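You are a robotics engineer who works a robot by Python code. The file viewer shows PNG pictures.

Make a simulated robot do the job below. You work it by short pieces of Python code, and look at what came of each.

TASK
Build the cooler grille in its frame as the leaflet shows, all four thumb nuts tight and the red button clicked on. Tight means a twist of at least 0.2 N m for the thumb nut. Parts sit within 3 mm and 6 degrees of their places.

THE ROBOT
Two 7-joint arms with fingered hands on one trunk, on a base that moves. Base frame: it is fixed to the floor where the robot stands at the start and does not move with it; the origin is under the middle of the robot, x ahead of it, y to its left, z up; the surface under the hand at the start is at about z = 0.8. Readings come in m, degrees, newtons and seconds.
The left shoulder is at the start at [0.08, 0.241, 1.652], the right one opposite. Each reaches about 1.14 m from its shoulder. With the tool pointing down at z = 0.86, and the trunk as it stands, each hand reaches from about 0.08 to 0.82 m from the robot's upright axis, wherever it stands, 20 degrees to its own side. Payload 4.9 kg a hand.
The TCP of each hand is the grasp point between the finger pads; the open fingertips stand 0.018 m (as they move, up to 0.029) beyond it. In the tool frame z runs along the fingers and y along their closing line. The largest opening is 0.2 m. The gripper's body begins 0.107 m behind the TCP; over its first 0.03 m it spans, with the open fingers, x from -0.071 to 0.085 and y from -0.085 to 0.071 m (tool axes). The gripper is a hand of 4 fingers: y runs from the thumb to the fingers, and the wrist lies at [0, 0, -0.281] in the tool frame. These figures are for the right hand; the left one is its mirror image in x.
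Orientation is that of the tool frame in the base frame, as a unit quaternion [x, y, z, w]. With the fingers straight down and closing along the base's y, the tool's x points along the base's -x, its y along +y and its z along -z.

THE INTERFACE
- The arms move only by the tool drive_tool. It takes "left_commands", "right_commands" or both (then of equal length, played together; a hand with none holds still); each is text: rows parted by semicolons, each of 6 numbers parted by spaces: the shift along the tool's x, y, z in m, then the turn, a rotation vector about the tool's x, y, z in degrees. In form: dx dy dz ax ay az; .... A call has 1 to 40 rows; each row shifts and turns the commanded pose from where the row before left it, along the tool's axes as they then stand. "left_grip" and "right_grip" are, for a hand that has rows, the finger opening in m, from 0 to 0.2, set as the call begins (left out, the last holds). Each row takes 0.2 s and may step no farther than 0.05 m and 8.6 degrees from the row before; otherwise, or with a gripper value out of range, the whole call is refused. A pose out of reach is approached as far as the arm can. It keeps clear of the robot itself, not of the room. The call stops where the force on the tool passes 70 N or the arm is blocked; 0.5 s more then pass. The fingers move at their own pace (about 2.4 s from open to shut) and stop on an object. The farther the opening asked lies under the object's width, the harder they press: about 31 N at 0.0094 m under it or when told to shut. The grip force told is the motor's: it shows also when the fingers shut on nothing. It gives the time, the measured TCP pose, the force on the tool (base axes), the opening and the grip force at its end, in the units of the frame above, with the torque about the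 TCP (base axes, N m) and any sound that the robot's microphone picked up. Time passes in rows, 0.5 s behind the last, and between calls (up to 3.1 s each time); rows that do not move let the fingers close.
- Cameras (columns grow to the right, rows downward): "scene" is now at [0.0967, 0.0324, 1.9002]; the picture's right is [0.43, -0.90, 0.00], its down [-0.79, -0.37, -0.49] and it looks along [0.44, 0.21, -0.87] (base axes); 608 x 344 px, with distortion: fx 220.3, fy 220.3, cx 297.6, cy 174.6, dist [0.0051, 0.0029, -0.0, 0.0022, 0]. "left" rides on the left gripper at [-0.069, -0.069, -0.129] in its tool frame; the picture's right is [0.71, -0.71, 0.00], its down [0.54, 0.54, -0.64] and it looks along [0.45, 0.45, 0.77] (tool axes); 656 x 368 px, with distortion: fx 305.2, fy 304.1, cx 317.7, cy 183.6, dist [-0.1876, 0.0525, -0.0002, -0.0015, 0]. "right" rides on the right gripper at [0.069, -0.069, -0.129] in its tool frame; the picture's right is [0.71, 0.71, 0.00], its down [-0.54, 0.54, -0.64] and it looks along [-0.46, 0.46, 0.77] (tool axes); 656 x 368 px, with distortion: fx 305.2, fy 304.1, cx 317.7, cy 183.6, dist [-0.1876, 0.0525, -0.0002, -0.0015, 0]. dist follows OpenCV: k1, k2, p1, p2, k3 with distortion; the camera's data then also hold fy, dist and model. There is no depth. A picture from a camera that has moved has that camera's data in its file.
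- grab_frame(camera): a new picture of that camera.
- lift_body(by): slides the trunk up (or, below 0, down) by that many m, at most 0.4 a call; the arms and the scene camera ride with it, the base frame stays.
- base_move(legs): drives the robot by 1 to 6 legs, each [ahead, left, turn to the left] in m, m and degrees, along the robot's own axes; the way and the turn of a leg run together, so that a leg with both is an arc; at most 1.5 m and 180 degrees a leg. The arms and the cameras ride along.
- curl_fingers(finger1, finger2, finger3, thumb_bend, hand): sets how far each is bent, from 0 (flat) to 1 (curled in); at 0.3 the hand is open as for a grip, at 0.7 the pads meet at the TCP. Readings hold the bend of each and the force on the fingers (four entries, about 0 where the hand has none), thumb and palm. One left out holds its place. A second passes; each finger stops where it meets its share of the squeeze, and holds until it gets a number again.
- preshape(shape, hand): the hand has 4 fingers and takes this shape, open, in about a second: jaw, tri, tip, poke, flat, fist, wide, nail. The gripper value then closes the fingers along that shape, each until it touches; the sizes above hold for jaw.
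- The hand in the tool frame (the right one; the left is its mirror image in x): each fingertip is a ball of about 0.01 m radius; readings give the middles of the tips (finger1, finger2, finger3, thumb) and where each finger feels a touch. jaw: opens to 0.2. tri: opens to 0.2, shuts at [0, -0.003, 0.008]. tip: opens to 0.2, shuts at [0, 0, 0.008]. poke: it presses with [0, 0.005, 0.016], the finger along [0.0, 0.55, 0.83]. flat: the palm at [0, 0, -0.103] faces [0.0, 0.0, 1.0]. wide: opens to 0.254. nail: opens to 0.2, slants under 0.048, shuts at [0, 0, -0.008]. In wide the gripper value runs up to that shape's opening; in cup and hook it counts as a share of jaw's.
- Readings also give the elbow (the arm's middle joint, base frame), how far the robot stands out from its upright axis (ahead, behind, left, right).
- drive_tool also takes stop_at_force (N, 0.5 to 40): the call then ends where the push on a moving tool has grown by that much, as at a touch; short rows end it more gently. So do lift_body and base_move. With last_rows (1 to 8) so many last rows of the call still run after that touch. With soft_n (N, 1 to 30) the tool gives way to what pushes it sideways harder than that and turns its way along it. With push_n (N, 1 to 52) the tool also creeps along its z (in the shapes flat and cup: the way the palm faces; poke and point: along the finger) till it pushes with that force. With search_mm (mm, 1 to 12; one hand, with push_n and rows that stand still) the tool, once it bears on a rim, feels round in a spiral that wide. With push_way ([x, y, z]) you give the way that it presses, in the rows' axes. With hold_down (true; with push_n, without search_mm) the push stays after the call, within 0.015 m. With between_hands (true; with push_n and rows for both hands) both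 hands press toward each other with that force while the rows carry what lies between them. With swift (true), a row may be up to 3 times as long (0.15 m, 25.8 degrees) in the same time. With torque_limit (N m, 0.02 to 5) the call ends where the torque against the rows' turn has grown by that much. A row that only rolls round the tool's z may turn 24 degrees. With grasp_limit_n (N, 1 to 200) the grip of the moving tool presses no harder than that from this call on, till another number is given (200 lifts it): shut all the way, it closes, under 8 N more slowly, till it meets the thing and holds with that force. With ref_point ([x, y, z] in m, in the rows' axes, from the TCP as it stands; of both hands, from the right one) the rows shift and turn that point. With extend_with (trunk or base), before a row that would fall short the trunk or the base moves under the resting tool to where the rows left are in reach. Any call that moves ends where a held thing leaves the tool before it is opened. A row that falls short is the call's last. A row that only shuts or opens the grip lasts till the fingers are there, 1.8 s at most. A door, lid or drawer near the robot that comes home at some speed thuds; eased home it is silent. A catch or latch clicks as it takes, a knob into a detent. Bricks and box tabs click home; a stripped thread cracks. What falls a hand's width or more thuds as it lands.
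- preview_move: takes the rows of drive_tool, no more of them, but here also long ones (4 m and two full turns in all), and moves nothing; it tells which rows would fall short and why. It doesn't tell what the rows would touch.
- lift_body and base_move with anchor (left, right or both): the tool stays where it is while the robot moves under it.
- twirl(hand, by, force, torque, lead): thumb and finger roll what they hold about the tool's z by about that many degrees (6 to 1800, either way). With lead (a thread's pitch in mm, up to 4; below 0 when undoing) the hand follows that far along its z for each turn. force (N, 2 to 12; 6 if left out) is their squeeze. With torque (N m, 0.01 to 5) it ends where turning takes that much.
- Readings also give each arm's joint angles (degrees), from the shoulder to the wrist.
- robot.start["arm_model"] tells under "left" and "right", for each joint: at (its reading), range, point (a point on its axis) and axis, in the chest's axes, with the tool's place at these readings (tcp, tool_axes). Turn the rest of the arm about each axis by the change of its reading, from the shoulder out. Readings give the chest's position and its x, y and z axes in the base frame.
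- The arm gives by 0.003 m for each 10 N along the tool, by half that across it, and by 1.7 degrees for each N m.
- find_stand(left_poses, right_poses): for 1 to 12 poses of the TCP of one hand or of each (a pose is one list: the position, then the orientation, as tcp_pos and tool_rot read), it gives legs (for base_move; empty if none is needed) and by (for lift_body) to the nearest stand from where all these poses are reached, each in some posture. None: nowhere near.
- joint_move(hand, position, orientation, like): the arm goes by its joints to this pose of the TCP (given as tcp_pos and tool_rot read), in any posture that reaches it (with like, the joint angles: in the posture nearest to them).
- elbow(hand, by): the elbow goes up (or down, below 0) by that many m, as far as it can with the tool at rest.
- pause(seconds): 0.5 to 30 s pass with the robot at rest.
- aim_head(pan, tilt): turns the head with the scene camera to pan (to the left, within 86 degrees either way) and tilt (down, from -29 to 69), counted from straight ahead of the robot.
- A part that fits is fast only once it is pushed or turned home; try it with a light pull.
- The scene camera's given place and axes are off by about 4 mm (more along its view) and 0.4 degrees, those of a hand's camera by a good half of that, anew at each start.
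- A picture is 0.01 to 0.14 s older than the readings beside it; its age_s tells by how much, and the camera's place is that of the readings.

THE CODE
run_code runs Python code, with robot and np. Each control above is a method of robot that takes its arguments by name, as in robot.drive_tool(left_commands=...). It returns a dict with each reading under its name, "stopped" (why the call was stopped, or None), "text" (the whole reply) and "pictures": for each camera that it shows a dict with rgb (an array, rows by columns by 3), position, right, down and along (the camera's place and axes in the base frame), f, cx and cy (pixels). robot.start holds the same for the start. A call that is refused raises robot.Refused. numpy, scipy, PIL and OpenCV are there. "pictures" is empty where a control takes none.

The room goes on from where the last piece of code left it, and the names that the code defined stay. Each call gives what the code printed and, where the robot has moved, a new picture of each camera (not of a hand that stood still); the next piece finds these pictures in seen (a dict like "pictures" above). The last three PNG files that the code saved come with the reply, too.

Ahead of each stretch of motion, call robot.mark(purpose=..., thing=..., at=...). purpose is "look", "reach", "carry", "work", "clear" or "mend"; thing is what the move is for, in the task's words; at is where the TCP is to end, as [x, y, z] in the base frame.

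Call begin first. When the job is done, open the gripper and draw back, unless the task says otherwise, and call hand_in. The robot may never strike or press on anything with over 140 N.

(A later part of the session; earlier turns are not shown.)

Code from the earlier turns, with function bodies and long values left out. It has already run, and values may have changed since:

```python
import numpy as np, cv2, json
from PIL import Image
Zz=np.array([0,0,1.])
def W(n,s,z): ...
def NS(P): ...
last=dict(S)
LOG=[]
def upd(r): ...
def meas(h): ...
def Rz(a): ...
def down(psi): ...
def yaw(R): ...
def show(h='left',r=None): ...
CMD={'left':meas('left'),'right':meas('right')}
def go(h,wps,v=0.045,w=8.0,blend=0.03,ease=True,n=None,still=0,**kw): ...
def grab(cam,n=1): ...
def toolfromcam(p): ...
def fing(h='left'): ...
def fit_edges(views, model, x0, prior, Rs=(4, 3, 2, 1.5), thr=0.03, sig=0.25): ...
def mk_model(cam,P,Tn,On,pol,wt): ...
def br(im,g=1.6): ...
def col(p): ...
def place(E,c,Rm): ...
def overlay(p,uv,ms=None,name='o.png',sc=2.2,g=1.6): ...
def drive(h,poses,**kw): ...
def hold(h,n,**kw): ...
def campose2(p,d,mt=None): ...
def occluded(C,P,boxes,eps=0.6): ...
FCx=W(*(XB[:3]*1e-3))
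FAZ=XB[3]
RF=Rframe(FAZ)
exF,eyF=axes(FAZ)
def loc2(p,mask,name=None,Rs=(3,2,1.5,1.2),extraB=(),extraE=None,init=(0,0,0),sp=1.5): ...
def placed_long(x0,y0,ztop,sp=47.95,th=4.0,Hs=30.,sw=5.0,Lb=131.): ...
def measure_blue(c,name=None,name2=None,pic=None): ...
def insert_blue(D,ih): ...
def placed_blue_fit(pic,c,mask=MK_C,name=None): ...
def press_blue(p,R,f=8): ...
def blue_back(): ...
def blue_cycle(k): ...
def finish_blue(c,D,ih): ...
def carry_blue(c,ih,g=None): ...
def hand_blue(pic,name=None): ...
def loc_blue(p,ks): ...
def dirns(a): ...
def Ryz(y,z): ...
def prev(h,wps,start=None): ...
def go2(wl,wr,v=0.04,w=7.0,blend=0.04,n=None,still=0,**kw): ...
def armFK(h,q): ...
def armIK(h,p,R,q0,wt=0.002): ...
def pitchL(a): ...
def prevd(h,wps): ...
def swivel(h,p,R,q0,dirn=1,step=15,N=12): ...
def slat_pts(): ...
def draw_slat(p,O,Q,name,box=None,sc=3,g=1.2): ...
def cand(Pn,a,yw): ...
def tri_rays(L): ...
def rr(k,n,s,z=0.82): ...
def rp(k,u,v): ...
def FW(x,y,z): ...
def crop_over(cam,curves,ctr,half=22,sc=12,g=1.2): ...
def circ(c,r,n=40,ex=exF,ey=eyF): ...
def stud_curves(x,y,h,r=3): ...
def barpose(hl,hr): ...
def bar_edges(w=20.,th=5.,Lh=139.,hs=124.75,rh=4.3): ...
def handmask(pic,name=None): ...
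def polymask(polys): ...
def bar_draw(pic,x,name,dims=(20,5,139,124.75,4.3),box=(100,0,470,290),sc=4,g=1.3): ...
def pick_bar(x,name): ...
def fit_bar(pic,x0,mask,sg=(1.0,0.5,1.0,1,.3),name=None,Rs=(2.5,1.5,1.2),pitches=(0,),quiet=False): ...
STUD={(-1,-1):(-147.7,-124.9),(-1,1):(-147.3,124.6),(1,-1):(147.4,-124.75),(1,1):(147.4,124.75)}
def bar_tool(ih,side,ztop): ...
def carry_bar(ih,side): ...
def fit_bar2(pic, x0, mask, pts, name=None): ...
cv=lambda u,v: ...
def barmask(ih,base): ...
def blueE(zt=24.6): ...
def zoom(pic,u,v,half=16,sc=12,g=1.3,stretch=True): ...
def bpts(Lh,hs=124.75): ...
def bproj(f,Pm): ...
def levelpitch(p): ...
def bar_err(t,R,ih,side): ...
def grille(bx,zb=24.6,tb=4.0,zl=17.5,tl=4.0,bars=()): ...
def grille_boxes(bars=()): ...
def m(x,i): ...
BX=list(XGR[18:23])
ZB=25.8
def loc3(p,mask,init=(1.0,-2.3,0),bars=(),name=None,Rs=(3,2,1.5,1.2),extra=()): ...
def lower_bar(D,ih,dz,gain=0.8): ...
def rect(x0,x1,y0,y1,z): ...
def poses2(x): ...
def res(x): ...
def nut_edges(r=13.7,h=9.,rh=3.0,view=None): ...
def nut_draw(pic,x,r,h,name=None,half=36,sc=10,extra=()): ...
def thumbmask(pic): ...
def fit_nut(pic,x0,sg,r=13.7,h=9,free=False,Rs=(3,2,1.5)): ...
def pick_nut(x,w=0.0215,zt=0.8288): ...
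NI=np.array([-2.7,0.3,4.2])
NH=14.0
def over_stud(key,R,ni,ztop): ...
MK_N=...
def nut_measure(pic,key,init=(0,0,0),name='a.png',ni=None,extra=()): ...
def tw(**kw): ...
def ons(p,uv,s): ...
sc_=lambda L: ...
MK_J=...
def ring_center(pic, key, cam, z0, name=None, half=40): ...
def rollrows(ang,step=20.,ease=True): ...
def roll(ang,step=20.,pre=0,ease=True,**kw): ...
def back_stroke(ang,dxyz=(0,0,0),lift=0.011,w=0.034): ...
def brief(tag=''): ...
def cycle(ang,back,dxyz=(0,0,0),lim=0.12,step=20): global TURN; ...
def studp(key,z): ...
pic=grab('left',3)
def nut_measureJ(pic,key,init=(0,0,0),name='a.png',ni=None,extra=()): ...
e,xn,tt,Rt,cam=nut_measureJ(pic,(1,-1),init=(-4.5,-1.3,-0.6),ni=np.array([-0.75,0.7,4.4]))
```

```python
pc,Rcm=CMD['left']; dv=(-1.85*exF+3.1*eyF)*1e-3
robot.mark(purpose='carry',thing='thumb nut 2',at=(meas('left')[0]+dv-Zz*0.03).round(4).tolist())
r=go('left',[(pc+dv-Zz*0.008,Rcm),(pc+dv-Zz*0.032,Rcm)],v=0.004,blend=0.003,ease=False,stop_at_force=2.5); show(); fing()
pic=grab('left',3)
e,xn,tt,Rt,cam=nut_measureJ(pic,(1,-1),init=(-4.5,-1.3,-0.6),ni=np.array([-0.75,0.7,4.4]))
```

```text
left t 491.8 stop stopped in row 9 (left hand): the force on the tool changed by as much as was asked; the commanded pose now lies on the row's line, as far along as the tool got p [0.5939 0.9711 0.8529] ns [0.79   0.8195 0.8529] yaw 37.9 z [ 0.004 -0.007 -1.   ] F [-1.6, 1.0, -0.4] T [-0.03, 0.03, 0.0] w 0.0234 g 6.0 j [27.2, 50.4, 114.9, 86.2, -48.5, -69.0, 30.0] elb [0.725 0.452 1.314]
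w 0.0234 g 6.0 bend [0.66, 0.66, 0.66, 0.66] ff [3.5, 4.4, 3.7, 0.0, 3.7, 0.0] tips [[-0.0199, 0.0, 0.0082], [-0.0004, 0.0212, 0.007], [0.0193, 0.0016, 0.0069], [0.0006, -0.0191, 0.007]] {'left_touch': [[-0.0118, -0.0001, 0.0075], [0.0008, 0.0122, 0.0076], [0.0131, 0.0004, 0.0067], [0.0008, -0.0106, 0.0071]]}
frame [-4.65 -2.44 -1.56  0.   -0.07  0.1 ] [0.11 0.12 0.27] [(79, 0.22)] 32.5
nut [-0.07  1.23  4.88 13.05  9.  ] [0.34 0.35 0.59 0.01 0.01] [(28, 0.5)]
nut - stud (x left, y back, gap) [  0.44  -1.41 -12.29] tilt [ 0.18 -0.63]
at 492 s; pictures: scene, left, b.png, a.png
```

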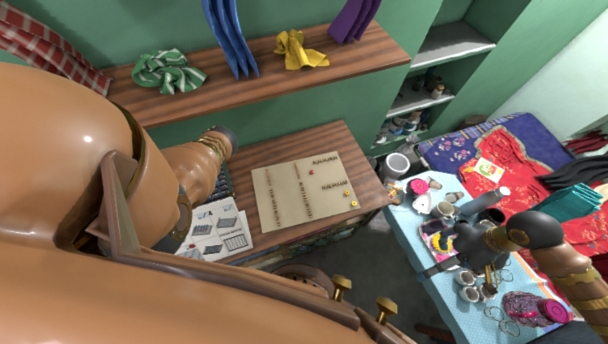

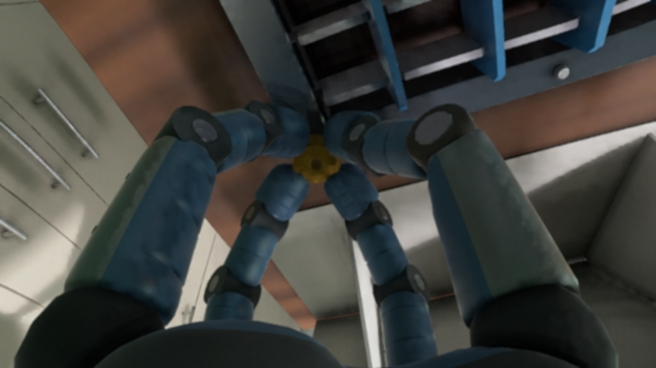

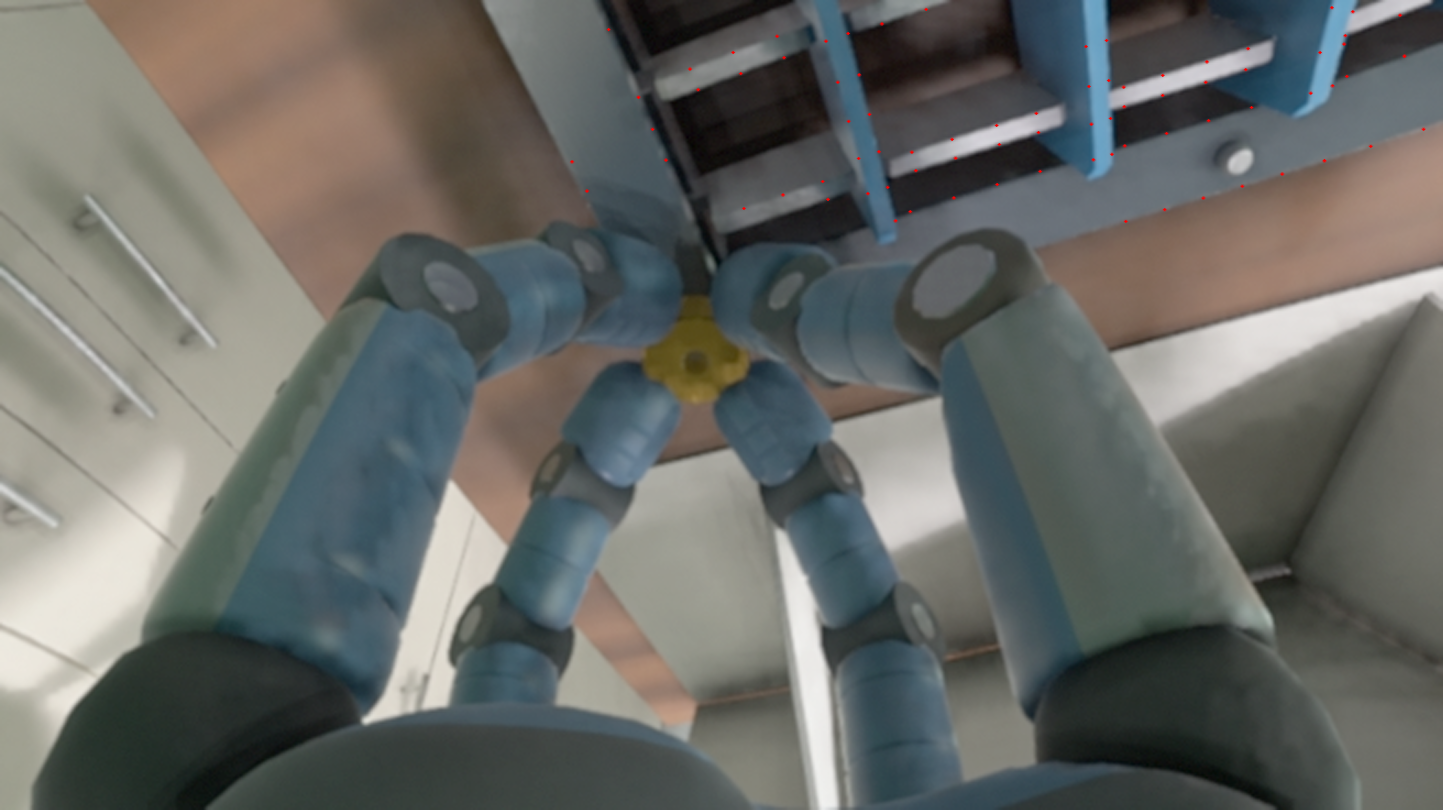

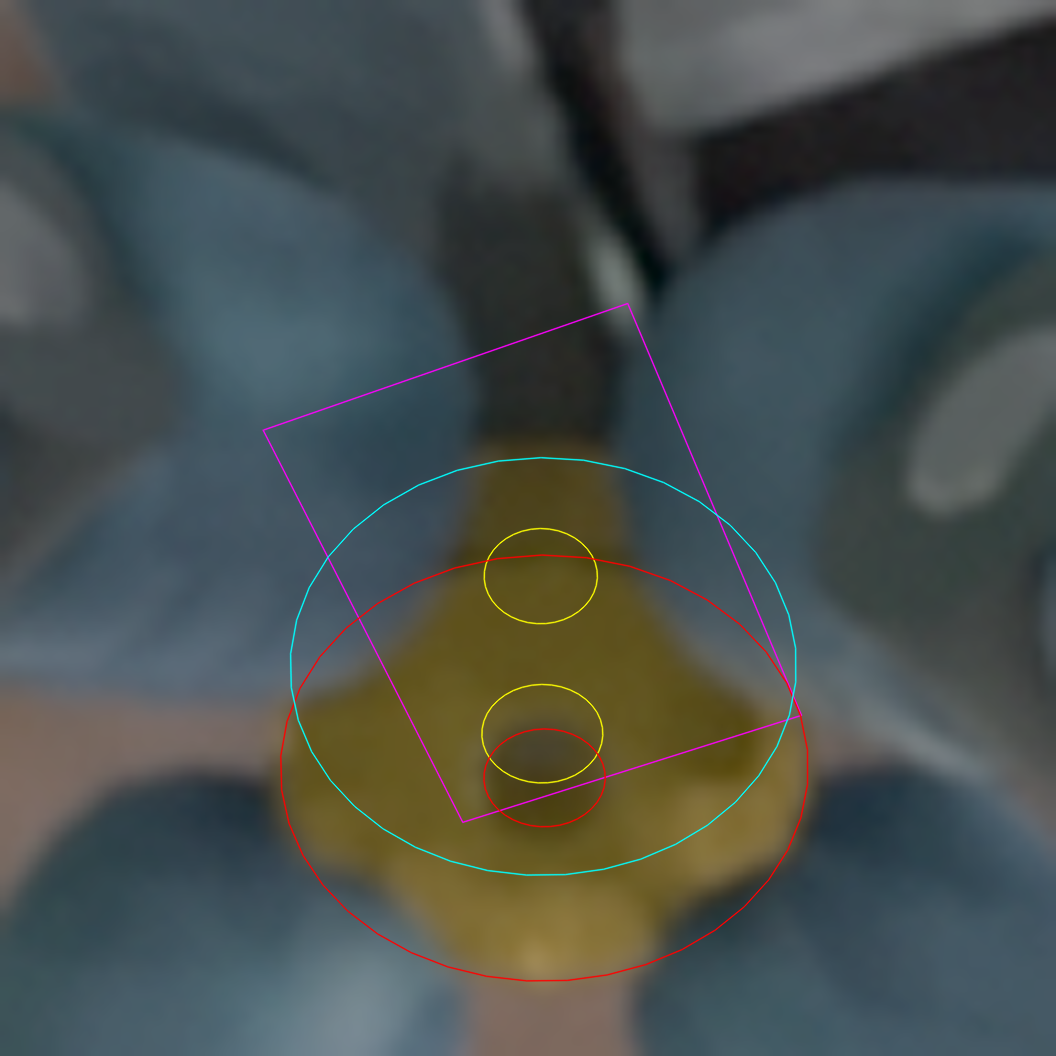

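```python
robot.mark(purpose='work',thing='thumb nut 2',at=[0.5936,0.9713,0.851])
pc,Rcm=CMD['left']
r=go('left',[(pc+np.array([-0.0004,0.0003,-0.0018]),Rcm)],v=0.002,ease=False,left_grip=0.0205,grasp_limit_n=12); brief('seat')
TURN=0; ims=[]
r=roll(194,step=18,torque_limit=0.12); TURN+=r['done']; brief('turned %.0f'%r['done']); show(); fing()
```

```text
seat t 492.4 p [0.5935 0.9722 0.8525] yaw 38 F [-0.4, 0.5, 2.3] Tz 0.02 ff [6.7, 7.6, 6.4, 0.0, 7.6, 0.1] elb [0.73 0.45 1.31] j7 30.0  
turned 194 t 495.2 p [0.592  0.9711 0.8516] yaw -156 F [-2.9, 3.4, 1.4] Tz 0.0 ff [7.5, 7.3, 7.2, 0.1, 10.0, 0.1] elb [0.51 0.52 1.18] j7 -127.4  
left t 495.2 stop None p [0.592  0.9711 0.8516] ns [0.7882 0.8199 0.8516] yaw -156.2 z [-0.002 -0.    -1.   ] F [-2.9, 3.4, 1.4] T [0.05, 0.04, 0.0] w 0.0236 g 10.1 j [22.8, 11.9, 71.7, 86.1, -11.2, -90.0, -127.4] elb [0.51  0.516 1.176]
w 0.0236 g 10.1 bend [0.67, 0.67, 0.67, 0.66] ff [7.5, 7.3, 7.2, 0.1, 10.0, 0.1] tips [[-0.0194, 0.0007, 0.0074], [-0.0001, 0.0202, 0.0064], [0.02, 0.0, 0.0058], [0.0005, -0.0193, 0.0077]] {'left_touch': [[-0.012, -0.0011, 0.0069], [-0.0004, 0.0127, 0.0057], [0.0116, 0.0012, 0.0064], [-0.0005, -0.0121, 0.007]]}
at 495 s; pictures: scene, left
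```

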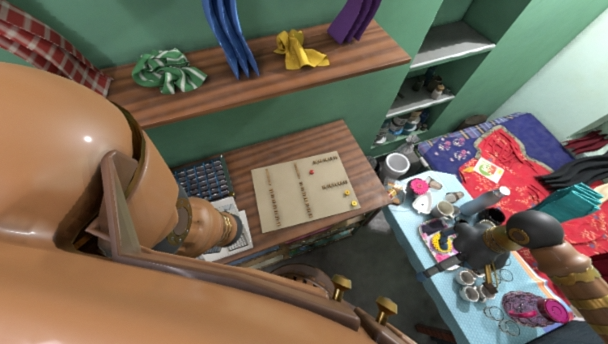

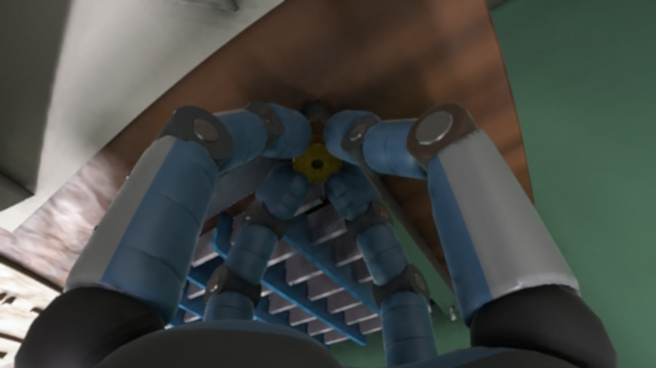

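```python
def cycle(ang,back,dxyz=(0,0,0),lim=0.12,step=20,wg=0.0215):
    global TURN
    back_stroke(back,dxyz); brief('open')
    assert max(last['left_finger forces'])<2.5 and np.linalg.norm(last['left_ft_force'])<4
    ims.append(zoom(grab('left',2),317,158,24,7))
    r=roll(ang,step=step,pre=1,left_grip=wg,torque_limit=lim); TURN+=r['done']; brief('turned %.0f total %.0f'%(r['done'],TURN)); return r
r=cycle(196,196,(-0.0004,0.0005,-0.0018))
fing()
def sheet(name='a.png'):
    A=[np.array(i) for i in ims]; Image.fromarray(np.hstack(A[-4:])).save(name)
sheet()
```

```text
open t 499.7 p [0.5932 0.9713 0.8493] yaw 40 F [-0.2, -0.2, 1.4] Tz 0.0 ff [1.7, 0.0, 0.1, 0.1, 0.1, 0.0] elb [0.72 0.45 1.31] j7 32.4  
turned 196 total 390 t 503.8 p [0.5928 0.9726 0.8482] yaw -156 F [1.0, -0.4, 0.1] Tz 0.02 ff [5.4, 5.0, 4.6, 0.0, 4.5, 0.0] elb [0.5  0.52 1.18] j7 -126.6  
w 0.0269 g 8.6 bend [0.67, 0.67, 0.67, 0.65] ff [5.4, 5.0, 4.6, 0.0, 4.5, 0.0] tips [[-0.0198, -0.0013, 0.0072], [0.0, 0.0192, 0.0072], [0.019, 0.0011, 0.0063], [-0.0005, -0.0201, 0.0076]] {'left_touch': [[-0.0119, 0.0003, 0.0065], [0.0009, 0.0116, 0.0068], [0.0117, 0.0, 0.0065], [-0.0014, -0.0132, 0.0059]]}
at 504 s; pictures: scene, left, a.png
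```

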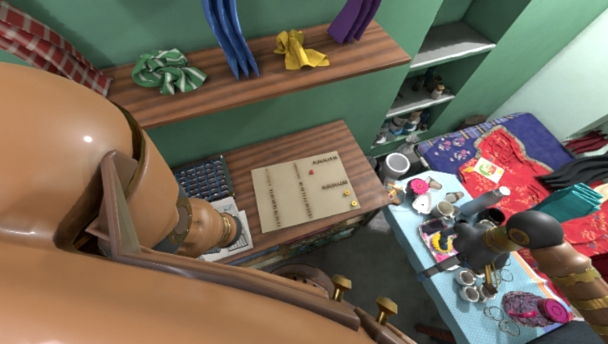

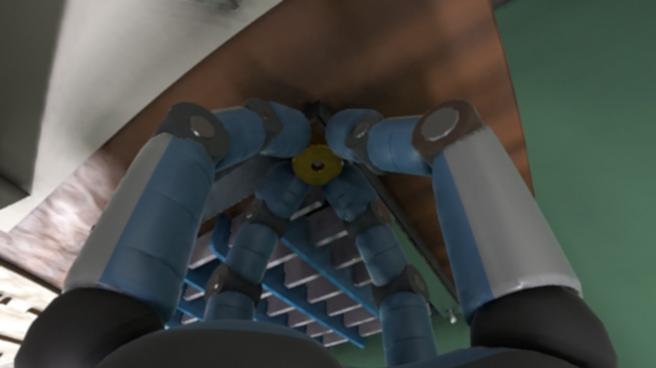

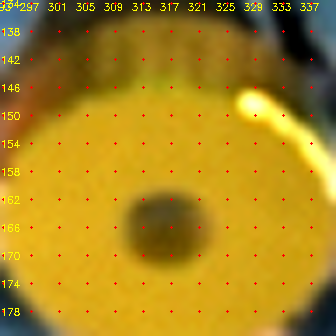

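```python
for k in range(4):
    r=cycle(196,196,(0,0,0.0009 if k==0 else 0))
    if r['stopped']: break
fing(); sheet()
```

```text
open t 508.2 p [0.5944 0.9712 0.8502] yaw 40 F [0.6, -0.4, -0.5] Tz 0.01 ff [0.0, 0.1, 0.1, 0.1, 0.0, 0.0] elb [0.72 0.45 1.31] j7 33.3  
turned 196 total 586 t 511.5 p [0.5916 0.9726 0.85  ] yaw -157 F [-0.8, 4.8, 0.1] Tz 0.07 ff [8.8, 8.3, 9.9, 0.0, 9.8, 0.1] elb [0.51 0.52 1.17] j7 -127.2  
open t 515.7 p [0.594  0.9709 0.8497] yaw 40 F [-0.2, -0.1, -0.3] Tz 0.02 ff [0.0, 0.0, 0.0, 0.0, 0.0, 0.1] elb [0.71 0.45 1.3 ] j7 34.6  
turned 196 total 782 t 519.2 p [0.5923 0.9719 0.8486] yaw -156 F [0.3, 4.6, 0.1] Tz 0.03 ff [9.0, 7.2, 9.9, 0.1, 8.4, 0.0] elb [0.5  0.52 1.17] j7 -125.8  
open t 523.5 p [0.5926 0.9717 0.8491] yaw 40 F [0.2, 1.0, -0.6] Tz -0.01 ff [0.0, 0.0, 0.0, 0.0, 0.0, 0.0] elb [0.71 0.45 1.29] j7 35.7  
turned 196 total 978 t 527.0 p [0.5927 0.9707 0.8488] yaw -156 F [-0.6, 4.6, 0.1] Tz -0.01 ff [9.1, 6.7, 8.9, 0.1, 9.5, 0.0] elb [0.5  0.53 1.17] j7 -125.8  
open t 531.3 p [0.5936 0.9723 0.8501] yaw 40 F [0.2, 0.5, -0.1] Tz 0.01 ff [0.0, 0.0, 0.0, 0.0, 0.0, 0.0] elb [0.7  0.45 1.29] j7 36.7  
turned 197 total 1175 t 535.0 p [0.5931 0.9722 0.8496] yaw -156 F [-0.1, 3.4, -0.6] Tz 0.16 ff [8.4, 6.9, 10.9, 0.0, 9.5, 0.1] elb [0.5  0.52 1.17] j7 -125.1 stopped in row 12 (left hand): the torque grew by the amount asked; the commanded pose is  
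w 0.0255 g 12.2 bend [0.67, 0.67, 0.67, 0.65] ff [8.4, 6.9, 10.9, 0.0, 9.5, 0.1] tips [[-0.0184, 0.0012, 0.0072], [0.0006, 0.0194, 0.0059], [0.0188, -0.001, 0.0066], [0.0, -0.02, 0.0063]] {'left_touch': [[-0.0104, -0.0002, 0.0073], [0.001, 0.0111, 0.0061], [0.013, -0.0011, 0.0075], [0.0007, -0.013, 0.0072]]}
at 535 s; pictures: scene, a.png
```

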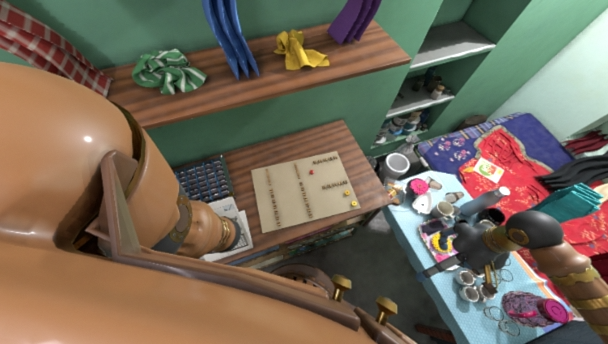

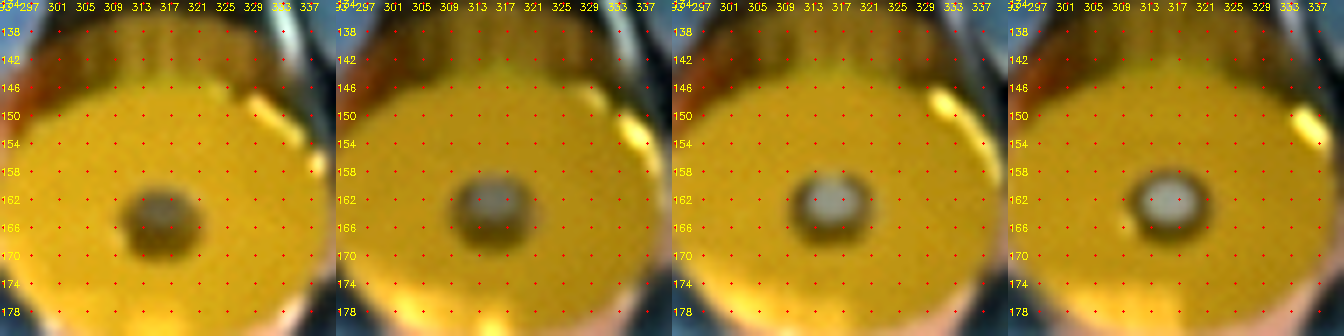

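```python
r=hold('left',3,left_grip=0.017,grasp_limit_n=24); brief('grip')
T0=last['left_torque'][2]
r=roll(16,step=2,ease=False,torque_limit=max(0.05,0.29-T0)); brief('tight %.0f'%r['done']); fing()
r=upd(robot.pause(seconds=0.5)); print(last['left_torque'],last['left_ft_force'])
```

```text
grip t 535.7 p [0.5927 0.9718 0.8482] yaw -156 F [0.1, 3.5, 0.4] Tz 0.21 ff [18.4, 15.8, 20.7, 0.0, 19.9, 0.1] elb [0.5  0.52 1.17] j7 -125.1  
tight 12 t 537.8 p [0.5928 0.9716 0.8482] yaw -169 F [-0.3, 5.1, -0.8] Tz 0.27 ff [20.1, 15.5, 21.3, 0.1, 21.2, 0.0] elb [0.49 0.53 1.17] j7 -136.8 stopped in row 7 (left hand): the torque grew by the amount asked; the commanded pose is n 
w 0.026 g 24.2 bend [0.67, 0.68, 0.67, 0.65] ff [20.1, 15.5, 21.3, 0.1, 21.2, 0.0] tips [[-0.0179, -0.0009, 0.0051], [0.0006, 0.0176, 0.0052], [0.0188, -0.001, 0.0066], [0.0004, -0.0185, 0.0066]] {'left_touch': [[-0.0113, -0.0007, 0.0062], [0.0003, 0.0114, 0.0049], [0.0114, -0.001, 0.0072], [-0.0001, -0.0134, 0.0061]]}
[0.03, 0.05, 0.25] [-1.2, 4.1, -0.8]
at 538 s; pictures: scene, left
```

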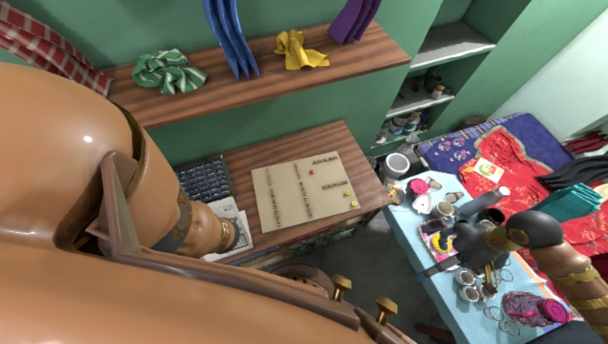

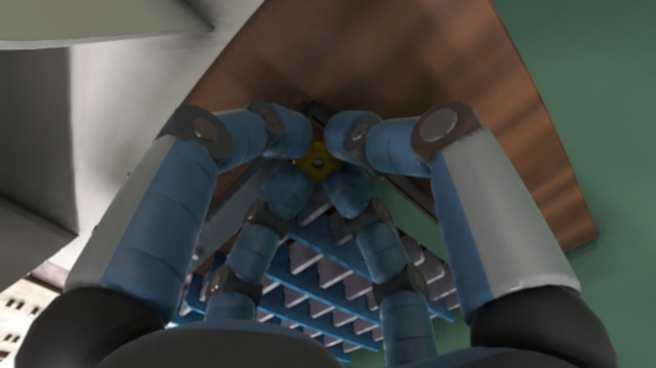

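```python
r=roll(8,step=2,ease=False,torque_limit=0.09); brief('tight %.0f'%r['done']); fing()
print(last['left_torque'],last['left_ft_force'],LOG[-1].get('heard'))
```

```text
tight 8 t 539.5 p [0.5926 0.9717 0.8481] yaw -176 F [-1.0, 4.4, -0.1] Tz 0.39 ff [20.6, 16.2, 22.2, 0.1, 21.7, 0.1] elb [0.49 0.53 1.17] j7 -143.9  
w 0.026 g 23.6 bend [0.67, 0.68, 0.67, 0.65] ff [20.6, 16.2, 22.2, 0.1, 21.7, 0.1] tips [[-0.0179, -0.0009, 0.0051], [0.0009, 0.0181, 0.0054], [0.0185, -0.0006, 0.0059], [0.0004, -0.0185, 0.0066]] {'left_touch': [[-0.0124, -0.0015, 0.006], [-0.0002, 0.0116, 0.0057], [0.0114, -0.0011, 0.0059], [0.0002, -0.013, 0.0063]]}
[0.03, 0.02, 0.39] [-1.0, 4.4, -0.1] None
at 539 s; pictures: scene, left
```

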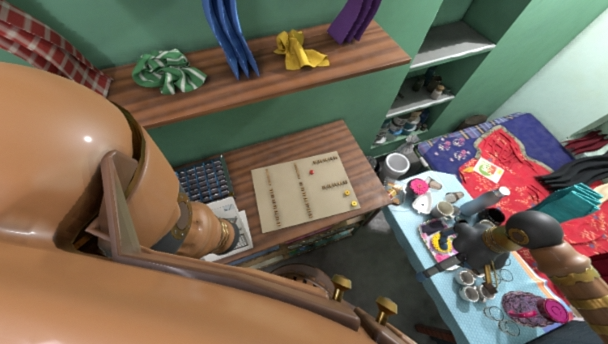

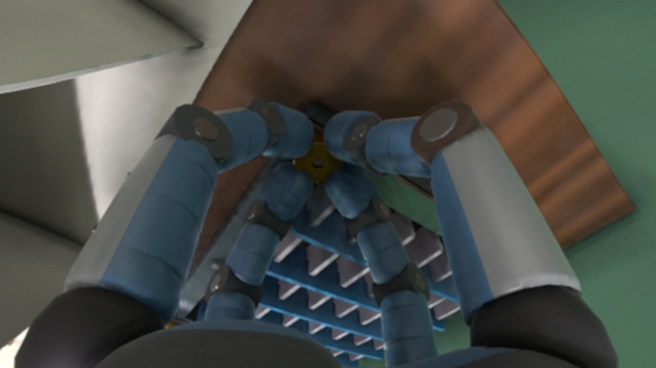

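```python
pm0=meas('left')[0].copy(); F0=np.array(last['left_ft_force'])
pic0=grab('left',2); sc0=grab('scene',3)
robot.mark(purpose='work',thing='frame (draw it away from the wall)',at=(pm0-eyF*0.024).round(4).tolist())
pc,Rcm=CMD['left']
poses=[(pc-eyF*0.001*k,Rz(0.35*k)@Rcm) for k in range(1,8)]
r=drive('left',poses,stop_at_force=15); brief('pull'); fing()
print('moved',((meas('left')[0]-pm0)@RF*1e3).round(1),'dF',((np.array(last['left_ft_force']))@RF).round(1),last['left_torque'])
```

```text
pull t 541.4 p [0.5909 0.9692 0.849 ] yaw -174 F [6.9, 6.9, -1.0] Tz 0.21 ff [19.5, 15.2, 24.1, 0.0, 21.6, 0.0] elb [0.48 0.53 1.17] j7 -141.4  
w 0.0255 g 23.9 bend [0.68, 0.68, 0.67, 0.65] ff [19.5, 15.2, 24.1, 0.0, 21.6, 0.0] tips [[-0.0179, -0.0018, 0.0059], [0.0003, 0.0177, 0.0065], [0.0186, -0.0005, 0.0074], [0.0004, -0.0185, 0.0066]] {'left_touch': [[-0.0119, -0.0018, 0.0063], [-0.0002, 0.0111, 0.0056], [0.0131, -0.0012, 0.0065], [0.0006, -0.0126, 0.0052]]}
moved [-2.  -2.3  0.9] dF [ 5.   8.4 -1. ] [0.04, -0.03, 0.21]
at 541 s; pictures: scene
```

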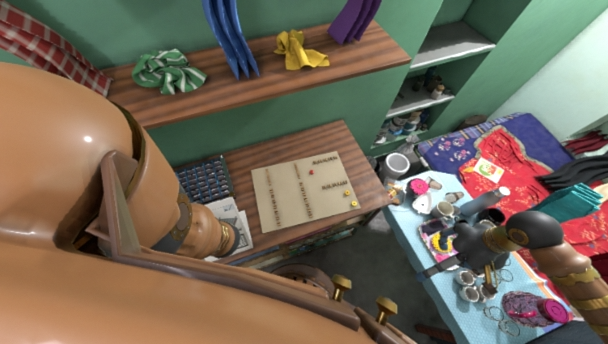

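```python
pc,Rcm=CMD['left']
poses=[(pc-eyF*0.001*k+exF*0.0003*k,Rz(0.1*k)@Rcm) for k in range(1,8)]
r=drive('left',poses,stop_at_force=11); brief('pull'); fing()
print('moved',((meas('left')[0]-pm0)@RF*1e3).round(1),'dF',((np.array(last['left_ft_force']))@RF).round(1),last['left_torque'])
pic1=grab('left',2)
Image.fromarray(np.vstack([br(pic0['rgb'],1.5),br(pic1['rgb'],1.5)])).resize((1312,1472)).save('a.png')
```

```text
pull t 543.3 p [0.5848 0.9658 0.8492] yaw -174 F [11.7, 0.4, 0.0] Tz 0.2 ff [18.4, 17.8, 24.9, 0.0, 18.0, 0.0] elb [0.48 0.53 1.17] j7 -140.7  
w 0.0261 g 24.2 bend [0.68, 0.67, 0.67, 0.65] ff [18.4, 17.8, 24.9, 0.0, 18.0, 0.0] tips [[-0.0177, -0.0007, 0.0057], [0.0006, 0.0195, 0.006], [0.0186, 0.0005, 0.0071], [-0.0002, -0.0178, 0.006]] {'left_touch': [[-0.0114, -0.0023, 0.0055], [0.0002, 0.0115, 0.0059], [0.0132, 0.0002, 0.0071], [-0.0005, -0.0117, 0.0069]]}
moved [-3.8 -9.   1.1] dF [-2.5 11.4  0. ] [-0.06, -0.09, 0.2]
at 543 s; pictures: scene, left, a.png
```

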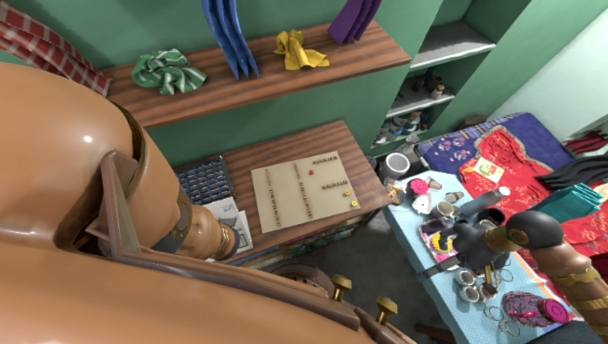

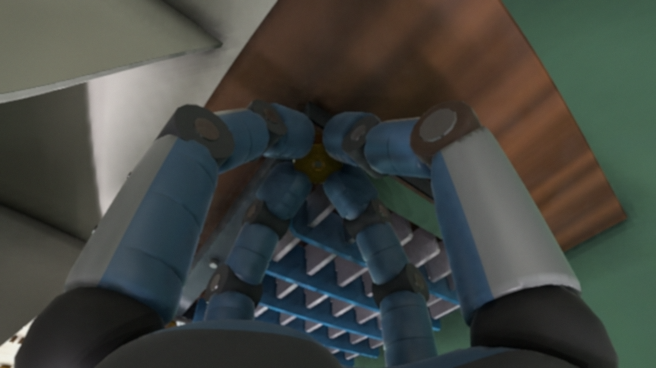

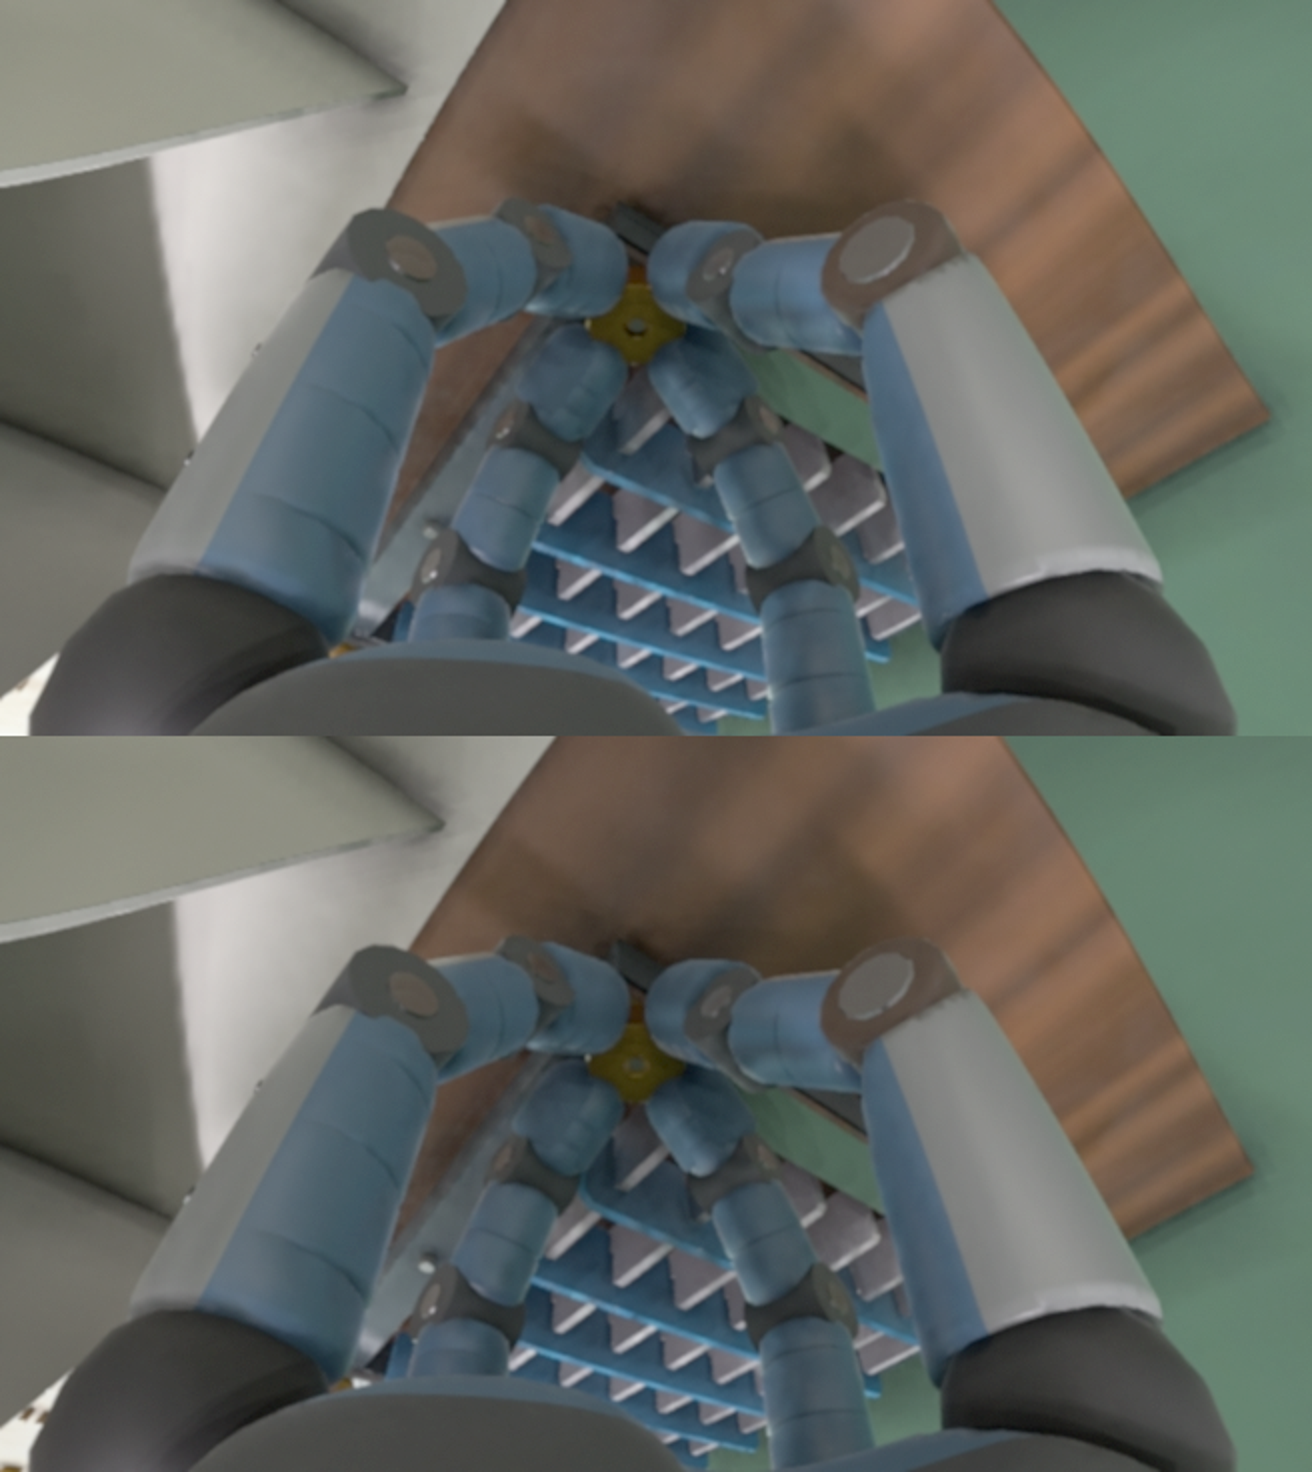

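```python
pc,Rcm=CMD['left']
poses=[(pc-eyF*0.002*k+exF*0.0003*k,Rz(0.25*k)@Rcm) for k in range(1,9)]
r=drive('left',poses,stop_at_force=7); brief('pull'); fing()
print('moved',((meas('left')[0]-pm0)@RF*1e3).round(1),'dF',((np.array(last['left_ft_force']))@RF).round(1),last['left_torque'])
print(CMD['left'][0],yaw(CMD['left'][1]),meas('left')[0],yaw(meas('left')[1]),meas('left')[1][:,2])
```

```text
pull t 545.4 p [0.5702 0.9639 0.8486] yaw -172 F [13.6, -3.3, 0.5] Tz 0.13 ff [18.2, 20.0, 25.8, 0.1, 16.4, 0.0] elb [0.46 0.54 1.17] j7 -138.3  
w 0.0264 g 24.3 bend [0.68, 0.67, 0.67, 0.65] ff [18.2, 20.0, 25.8, 0.1, 16.4, 0.0] tips [[-0.0177, -0.0007, 0.0057], [0.0, 0.0198, 0.0071], [0.0186, 0.0005, 0.0071], [0.0006, -0.018, 0.0044]] {'left_touch': [[-0.011, -0.0014, 0.0057], [-0.0005, 0.0132, 0.0059], [0.0127, 0.0009, 0.0073], [0.0004, -0.0109, 0.0049]]}
moved [ -2.  -23.6   0.5] dF [-6.6 12.4  0.5] [-0.14, -0.09, 0.13]
[0.56491306 0.96910951 0.8502    ] -171.61291715852306 [0.5702 0.9639 0.8486] -172.09341382325036 [ 0.01265555 -0.00914445 -0.9998781 ]
at 545 s; pictures: scene, left
```

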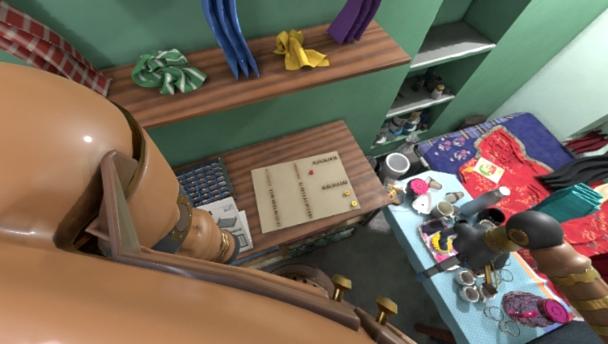

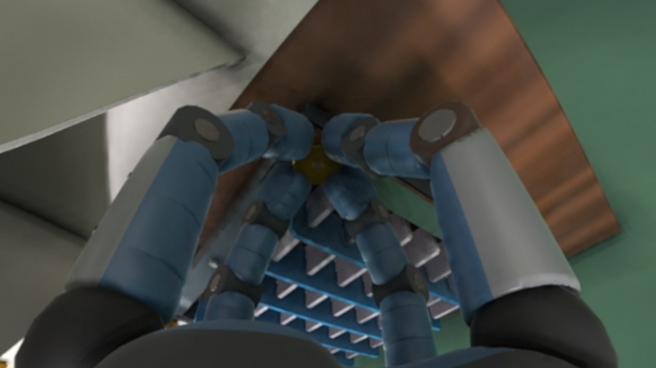

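```python
robot.mark(purpose='clear',thing='thumb nut 2',at=(meas('left')[0]+Zz*0.04).round(4).tolist())
pc,Rcm=CMD['left']
r=go('left',[(pc+np.array([0.0066,-0.0025,0]),Rz(1.5)@Rcm)],v=0.0035,ease=False); brief('relaxed')
assert np.linalg.norm(last['left_ft_force'])<7
pc,Rcm=CMD['left']
r=drive('left',[(pc,Rcm),(pc+Zz*0.001,Rcm),(pc+Zz*0.006,Rcm),(pc+Zz*0.016,Rcm)],left_grip=0.033); brief('up'); fing()
pic2=grab('left',2)
```

```text
relaxed t 546.5 p [0.5711 0.964  0.8494] yaw -170 F [4.3, 2.1, 0.5] Tz 0.06 ff [21.4, 18.4, 23.5, 0.1, 18.7, 0.0] elb [0.46 0.54 1.17] j7 -136.3  
up t 549.4 p [0.5695 0.9651 0.8647] yaw -170 F [-0.3, 0.0, -0.1] Tz 0.01 ff [0.1, 0.1, 0.1, 0.0, 0.0, 0.0] elb [0.46 0.54 1.17] j7 -136.0  
w 0.0334 g 0.1 bend [0.64, 0.64, 0.64, 0.63] ff [0.1, 0.1, 0.1, 0.0, 0.0, 0.0] tips [[-0.0251, 0.0004, 0.0078], [0.0003, 0.0262, 0.0079], [0.0269, -0.0002, 0.008], [0.0005, -0.0268, 0.0083]] {}
at 549 s; pictures: scene, left
```

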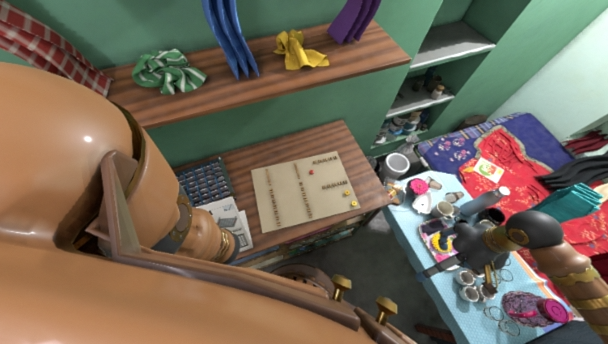

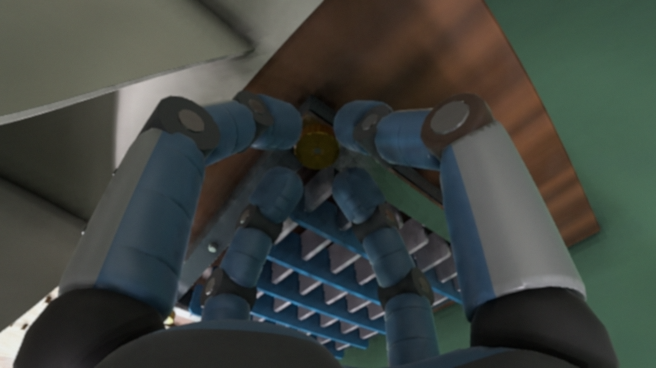

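```python
FCx0=FCx.copy(); FAZ0=FAZ; print(FCx,FAZ,exF,eyF,RF,STUD)
def setframe(c,az):
    global FCx,FAZ,exF,eyF,RF
    FCx=np.array(c,float); FAZ=az; a=np.radians(az); eyF=np.array([np.cos(a),np.sin(a),0]); exF=np.array([-np.sin(a),np.cos(a),0]); RF=np.column_stack([exF,eyF,Zz])
RF_old=RF.copy(); setframe(FCx0,FAZ0); print(np.abs(RF-RF_old).max())
def moveframe(key,dxy,dang):
    P=FW(*STUD[key],0); c=P+np.r_[dxy,0]+Rz(dang)@(FCx-P); setframe(c,FAZ+dang)
moveframe((1,-1),(-0.0215,-0.0077),2.9); print(FCx-FCx0,[ (k,NS(studp(k,0.85)).round(4)) for k in STUD])
pm,Rm=meas('left'); CMD['left']=(pm,Rm)
tgt=studp((-1,-1),0.885)
robot.mark(purpose='reach',thing='frame (by the tight front-right nut)',at=studp((-1,-1),0.849).round(4).tolist())
r=go('left',[(W(0.775,0.815,0.897),down(-165)),(W(0.85,0.75,0.90),down(-130)),(W(0.85,0.60,0.90),down(-60)),(tgt,down(0))],blend=0.04,w=8.3); show()
pic=grab('left',3)
```

```text
[0.74767857 0.85917238 0.82644065] 14.304433381816956 [-0.24707399  0.96899662  0.        ] [0.96899662 0.24707399 0.        ] [[-0.24707399  0.96899662  0.        ]
 [ 0.96899662  0.24707399  0.        ]
 [ 0.          0.          1.        ]] {(-1, -1): (-147.7, -124.9), (-1, 1): (-147.3, 124.6), (1, -1): (147.4, -124.75), (1, 1): (147.4, 124.75)}
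0.0
[-0.01603465  0.00040176  0.        ] [((-1, -1), array([0.7903, 0.5241, 0.85  ])), ((-1, 1), array([1.0389, 0.545 , 0.85  ])), ((1, -1), array([0.7662, 0.8182, 0.85  ])), ((1, 1), array([1.0149, 0.8387, 0.85  ]))]
left t 554.5 stop None p [0.6583 0.6822 0.8831] ns [0.7904 0.5235 0.8831] yaw 0.2 z [ 0.002  0.004 -1.   ] F [-0.2, 0.0, -0.2] T [-0.04, -0.03, 0.0] w 0.0337 g 0.1 j [-6.3, -12.3, 43.1, 104.5, 8.3, -95.3, 87.8] elb [0.378 0.591 1.166]
at 555 s; pictures: scene, left
```

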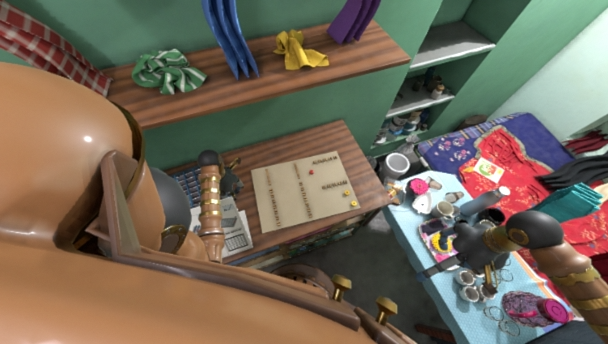

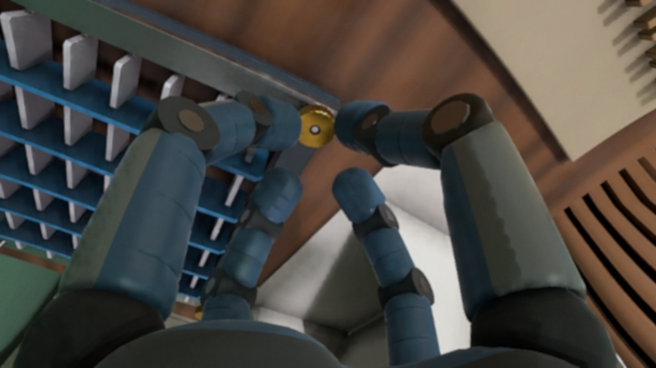

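```python
def locframe(p,mask,name=None,wide=(0,),sx=(4,4,.8,.1,.1,1.5),extra=(),init=(0,0,0,0)):
    E=grille(BX,ZB,4.24,17.5,4.4,(1,-1)); E=E[~occluded((p['position']-FCx)@RF*1e3,E[:,:3],grille_boxes((1,-1))+list(extra))]
    def m(x,i): return mk_model(campose2(p,x),*place(E,FCx,RF))
    out=[]; g=col(p)
    for dx in wide:
      for dy in wide:
        for da in (0,-1,1):
            x0=np.r_[init[0]+dx,init[1]+dy,init[2],0,0,init[3]+da]
            x,sd,st,ms=fit_edges([(g,mask)],m,x0,lambda x:(x-x0)/np.array(sx),Rs=(3,2,1.5,1.2),thr=0.012,sig=0.4)
            q,n,ok,wt=ms[0]; res=np.abs(((m(x,0)[0]-q)*n).sum(1)); sc=(np.exp(-(res/0.5)**2)*wt)[ok].sum(); out.append((sc,x,sd,st,ms))
    out.sort(key=lambda o:-o[0])
    for o in out[:4]: print('frame',o[1].round(2),o[3],round(o[0],1))
    sc,x,sd,st,ms=out[0]
    if name: overlay(p,m(x,0)[0],ms[0],name)
    cam=campose2(p,x); return toolfromcam(cam),cam,x
(tt,Rt),cam,xf=locframe(pic,MK_J,'b.png',wide=(-3,0,3),init=(-2,-1.5,-0.5,0))
x=fit_nut(pic,np.array([0,0,39.]),(3,3,1.0),r=13.05,h=9)
print('tool in frame vs stud',((tt-FW(*STUD[(-1,-1)],0))@RF*1e3).round(2),'yaw',yaw(Rt),'nut',((tt+Rt@x[:3]*1e-3-FW(*STUD[(-1,-1)],0))@RF*1e3).round(2))
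```

```text
frame [-5.81 -1.01  0.45  0.02 -0.13 -0.22] [(286, 0.27)] 108.1
frame [-5.78 -1.02  0.44  0.02 -0.12 -0.21] [(287, 0.27)] 107.5
frame [-5.83 -0.98  0.46  0.01 -0.12 -0.22] [(280, 0.27)] 105.8
frame [-5.86 -0.91  0.44  0.01 -0.13 -0.23] [(269, 0.28)] 101.4
nut [-2.56  0.65 38.89 13.05  9.  ] [0.3  0.28 0.64 0.01 0.01] [(48, 0.58)]
tool in frame vs stud [ 1.63 -2.52 58.29] yaw 0.24461289990058488 nut [ 1.54  0.15 19.4 ]
at 555 s; pictures: b.png
```

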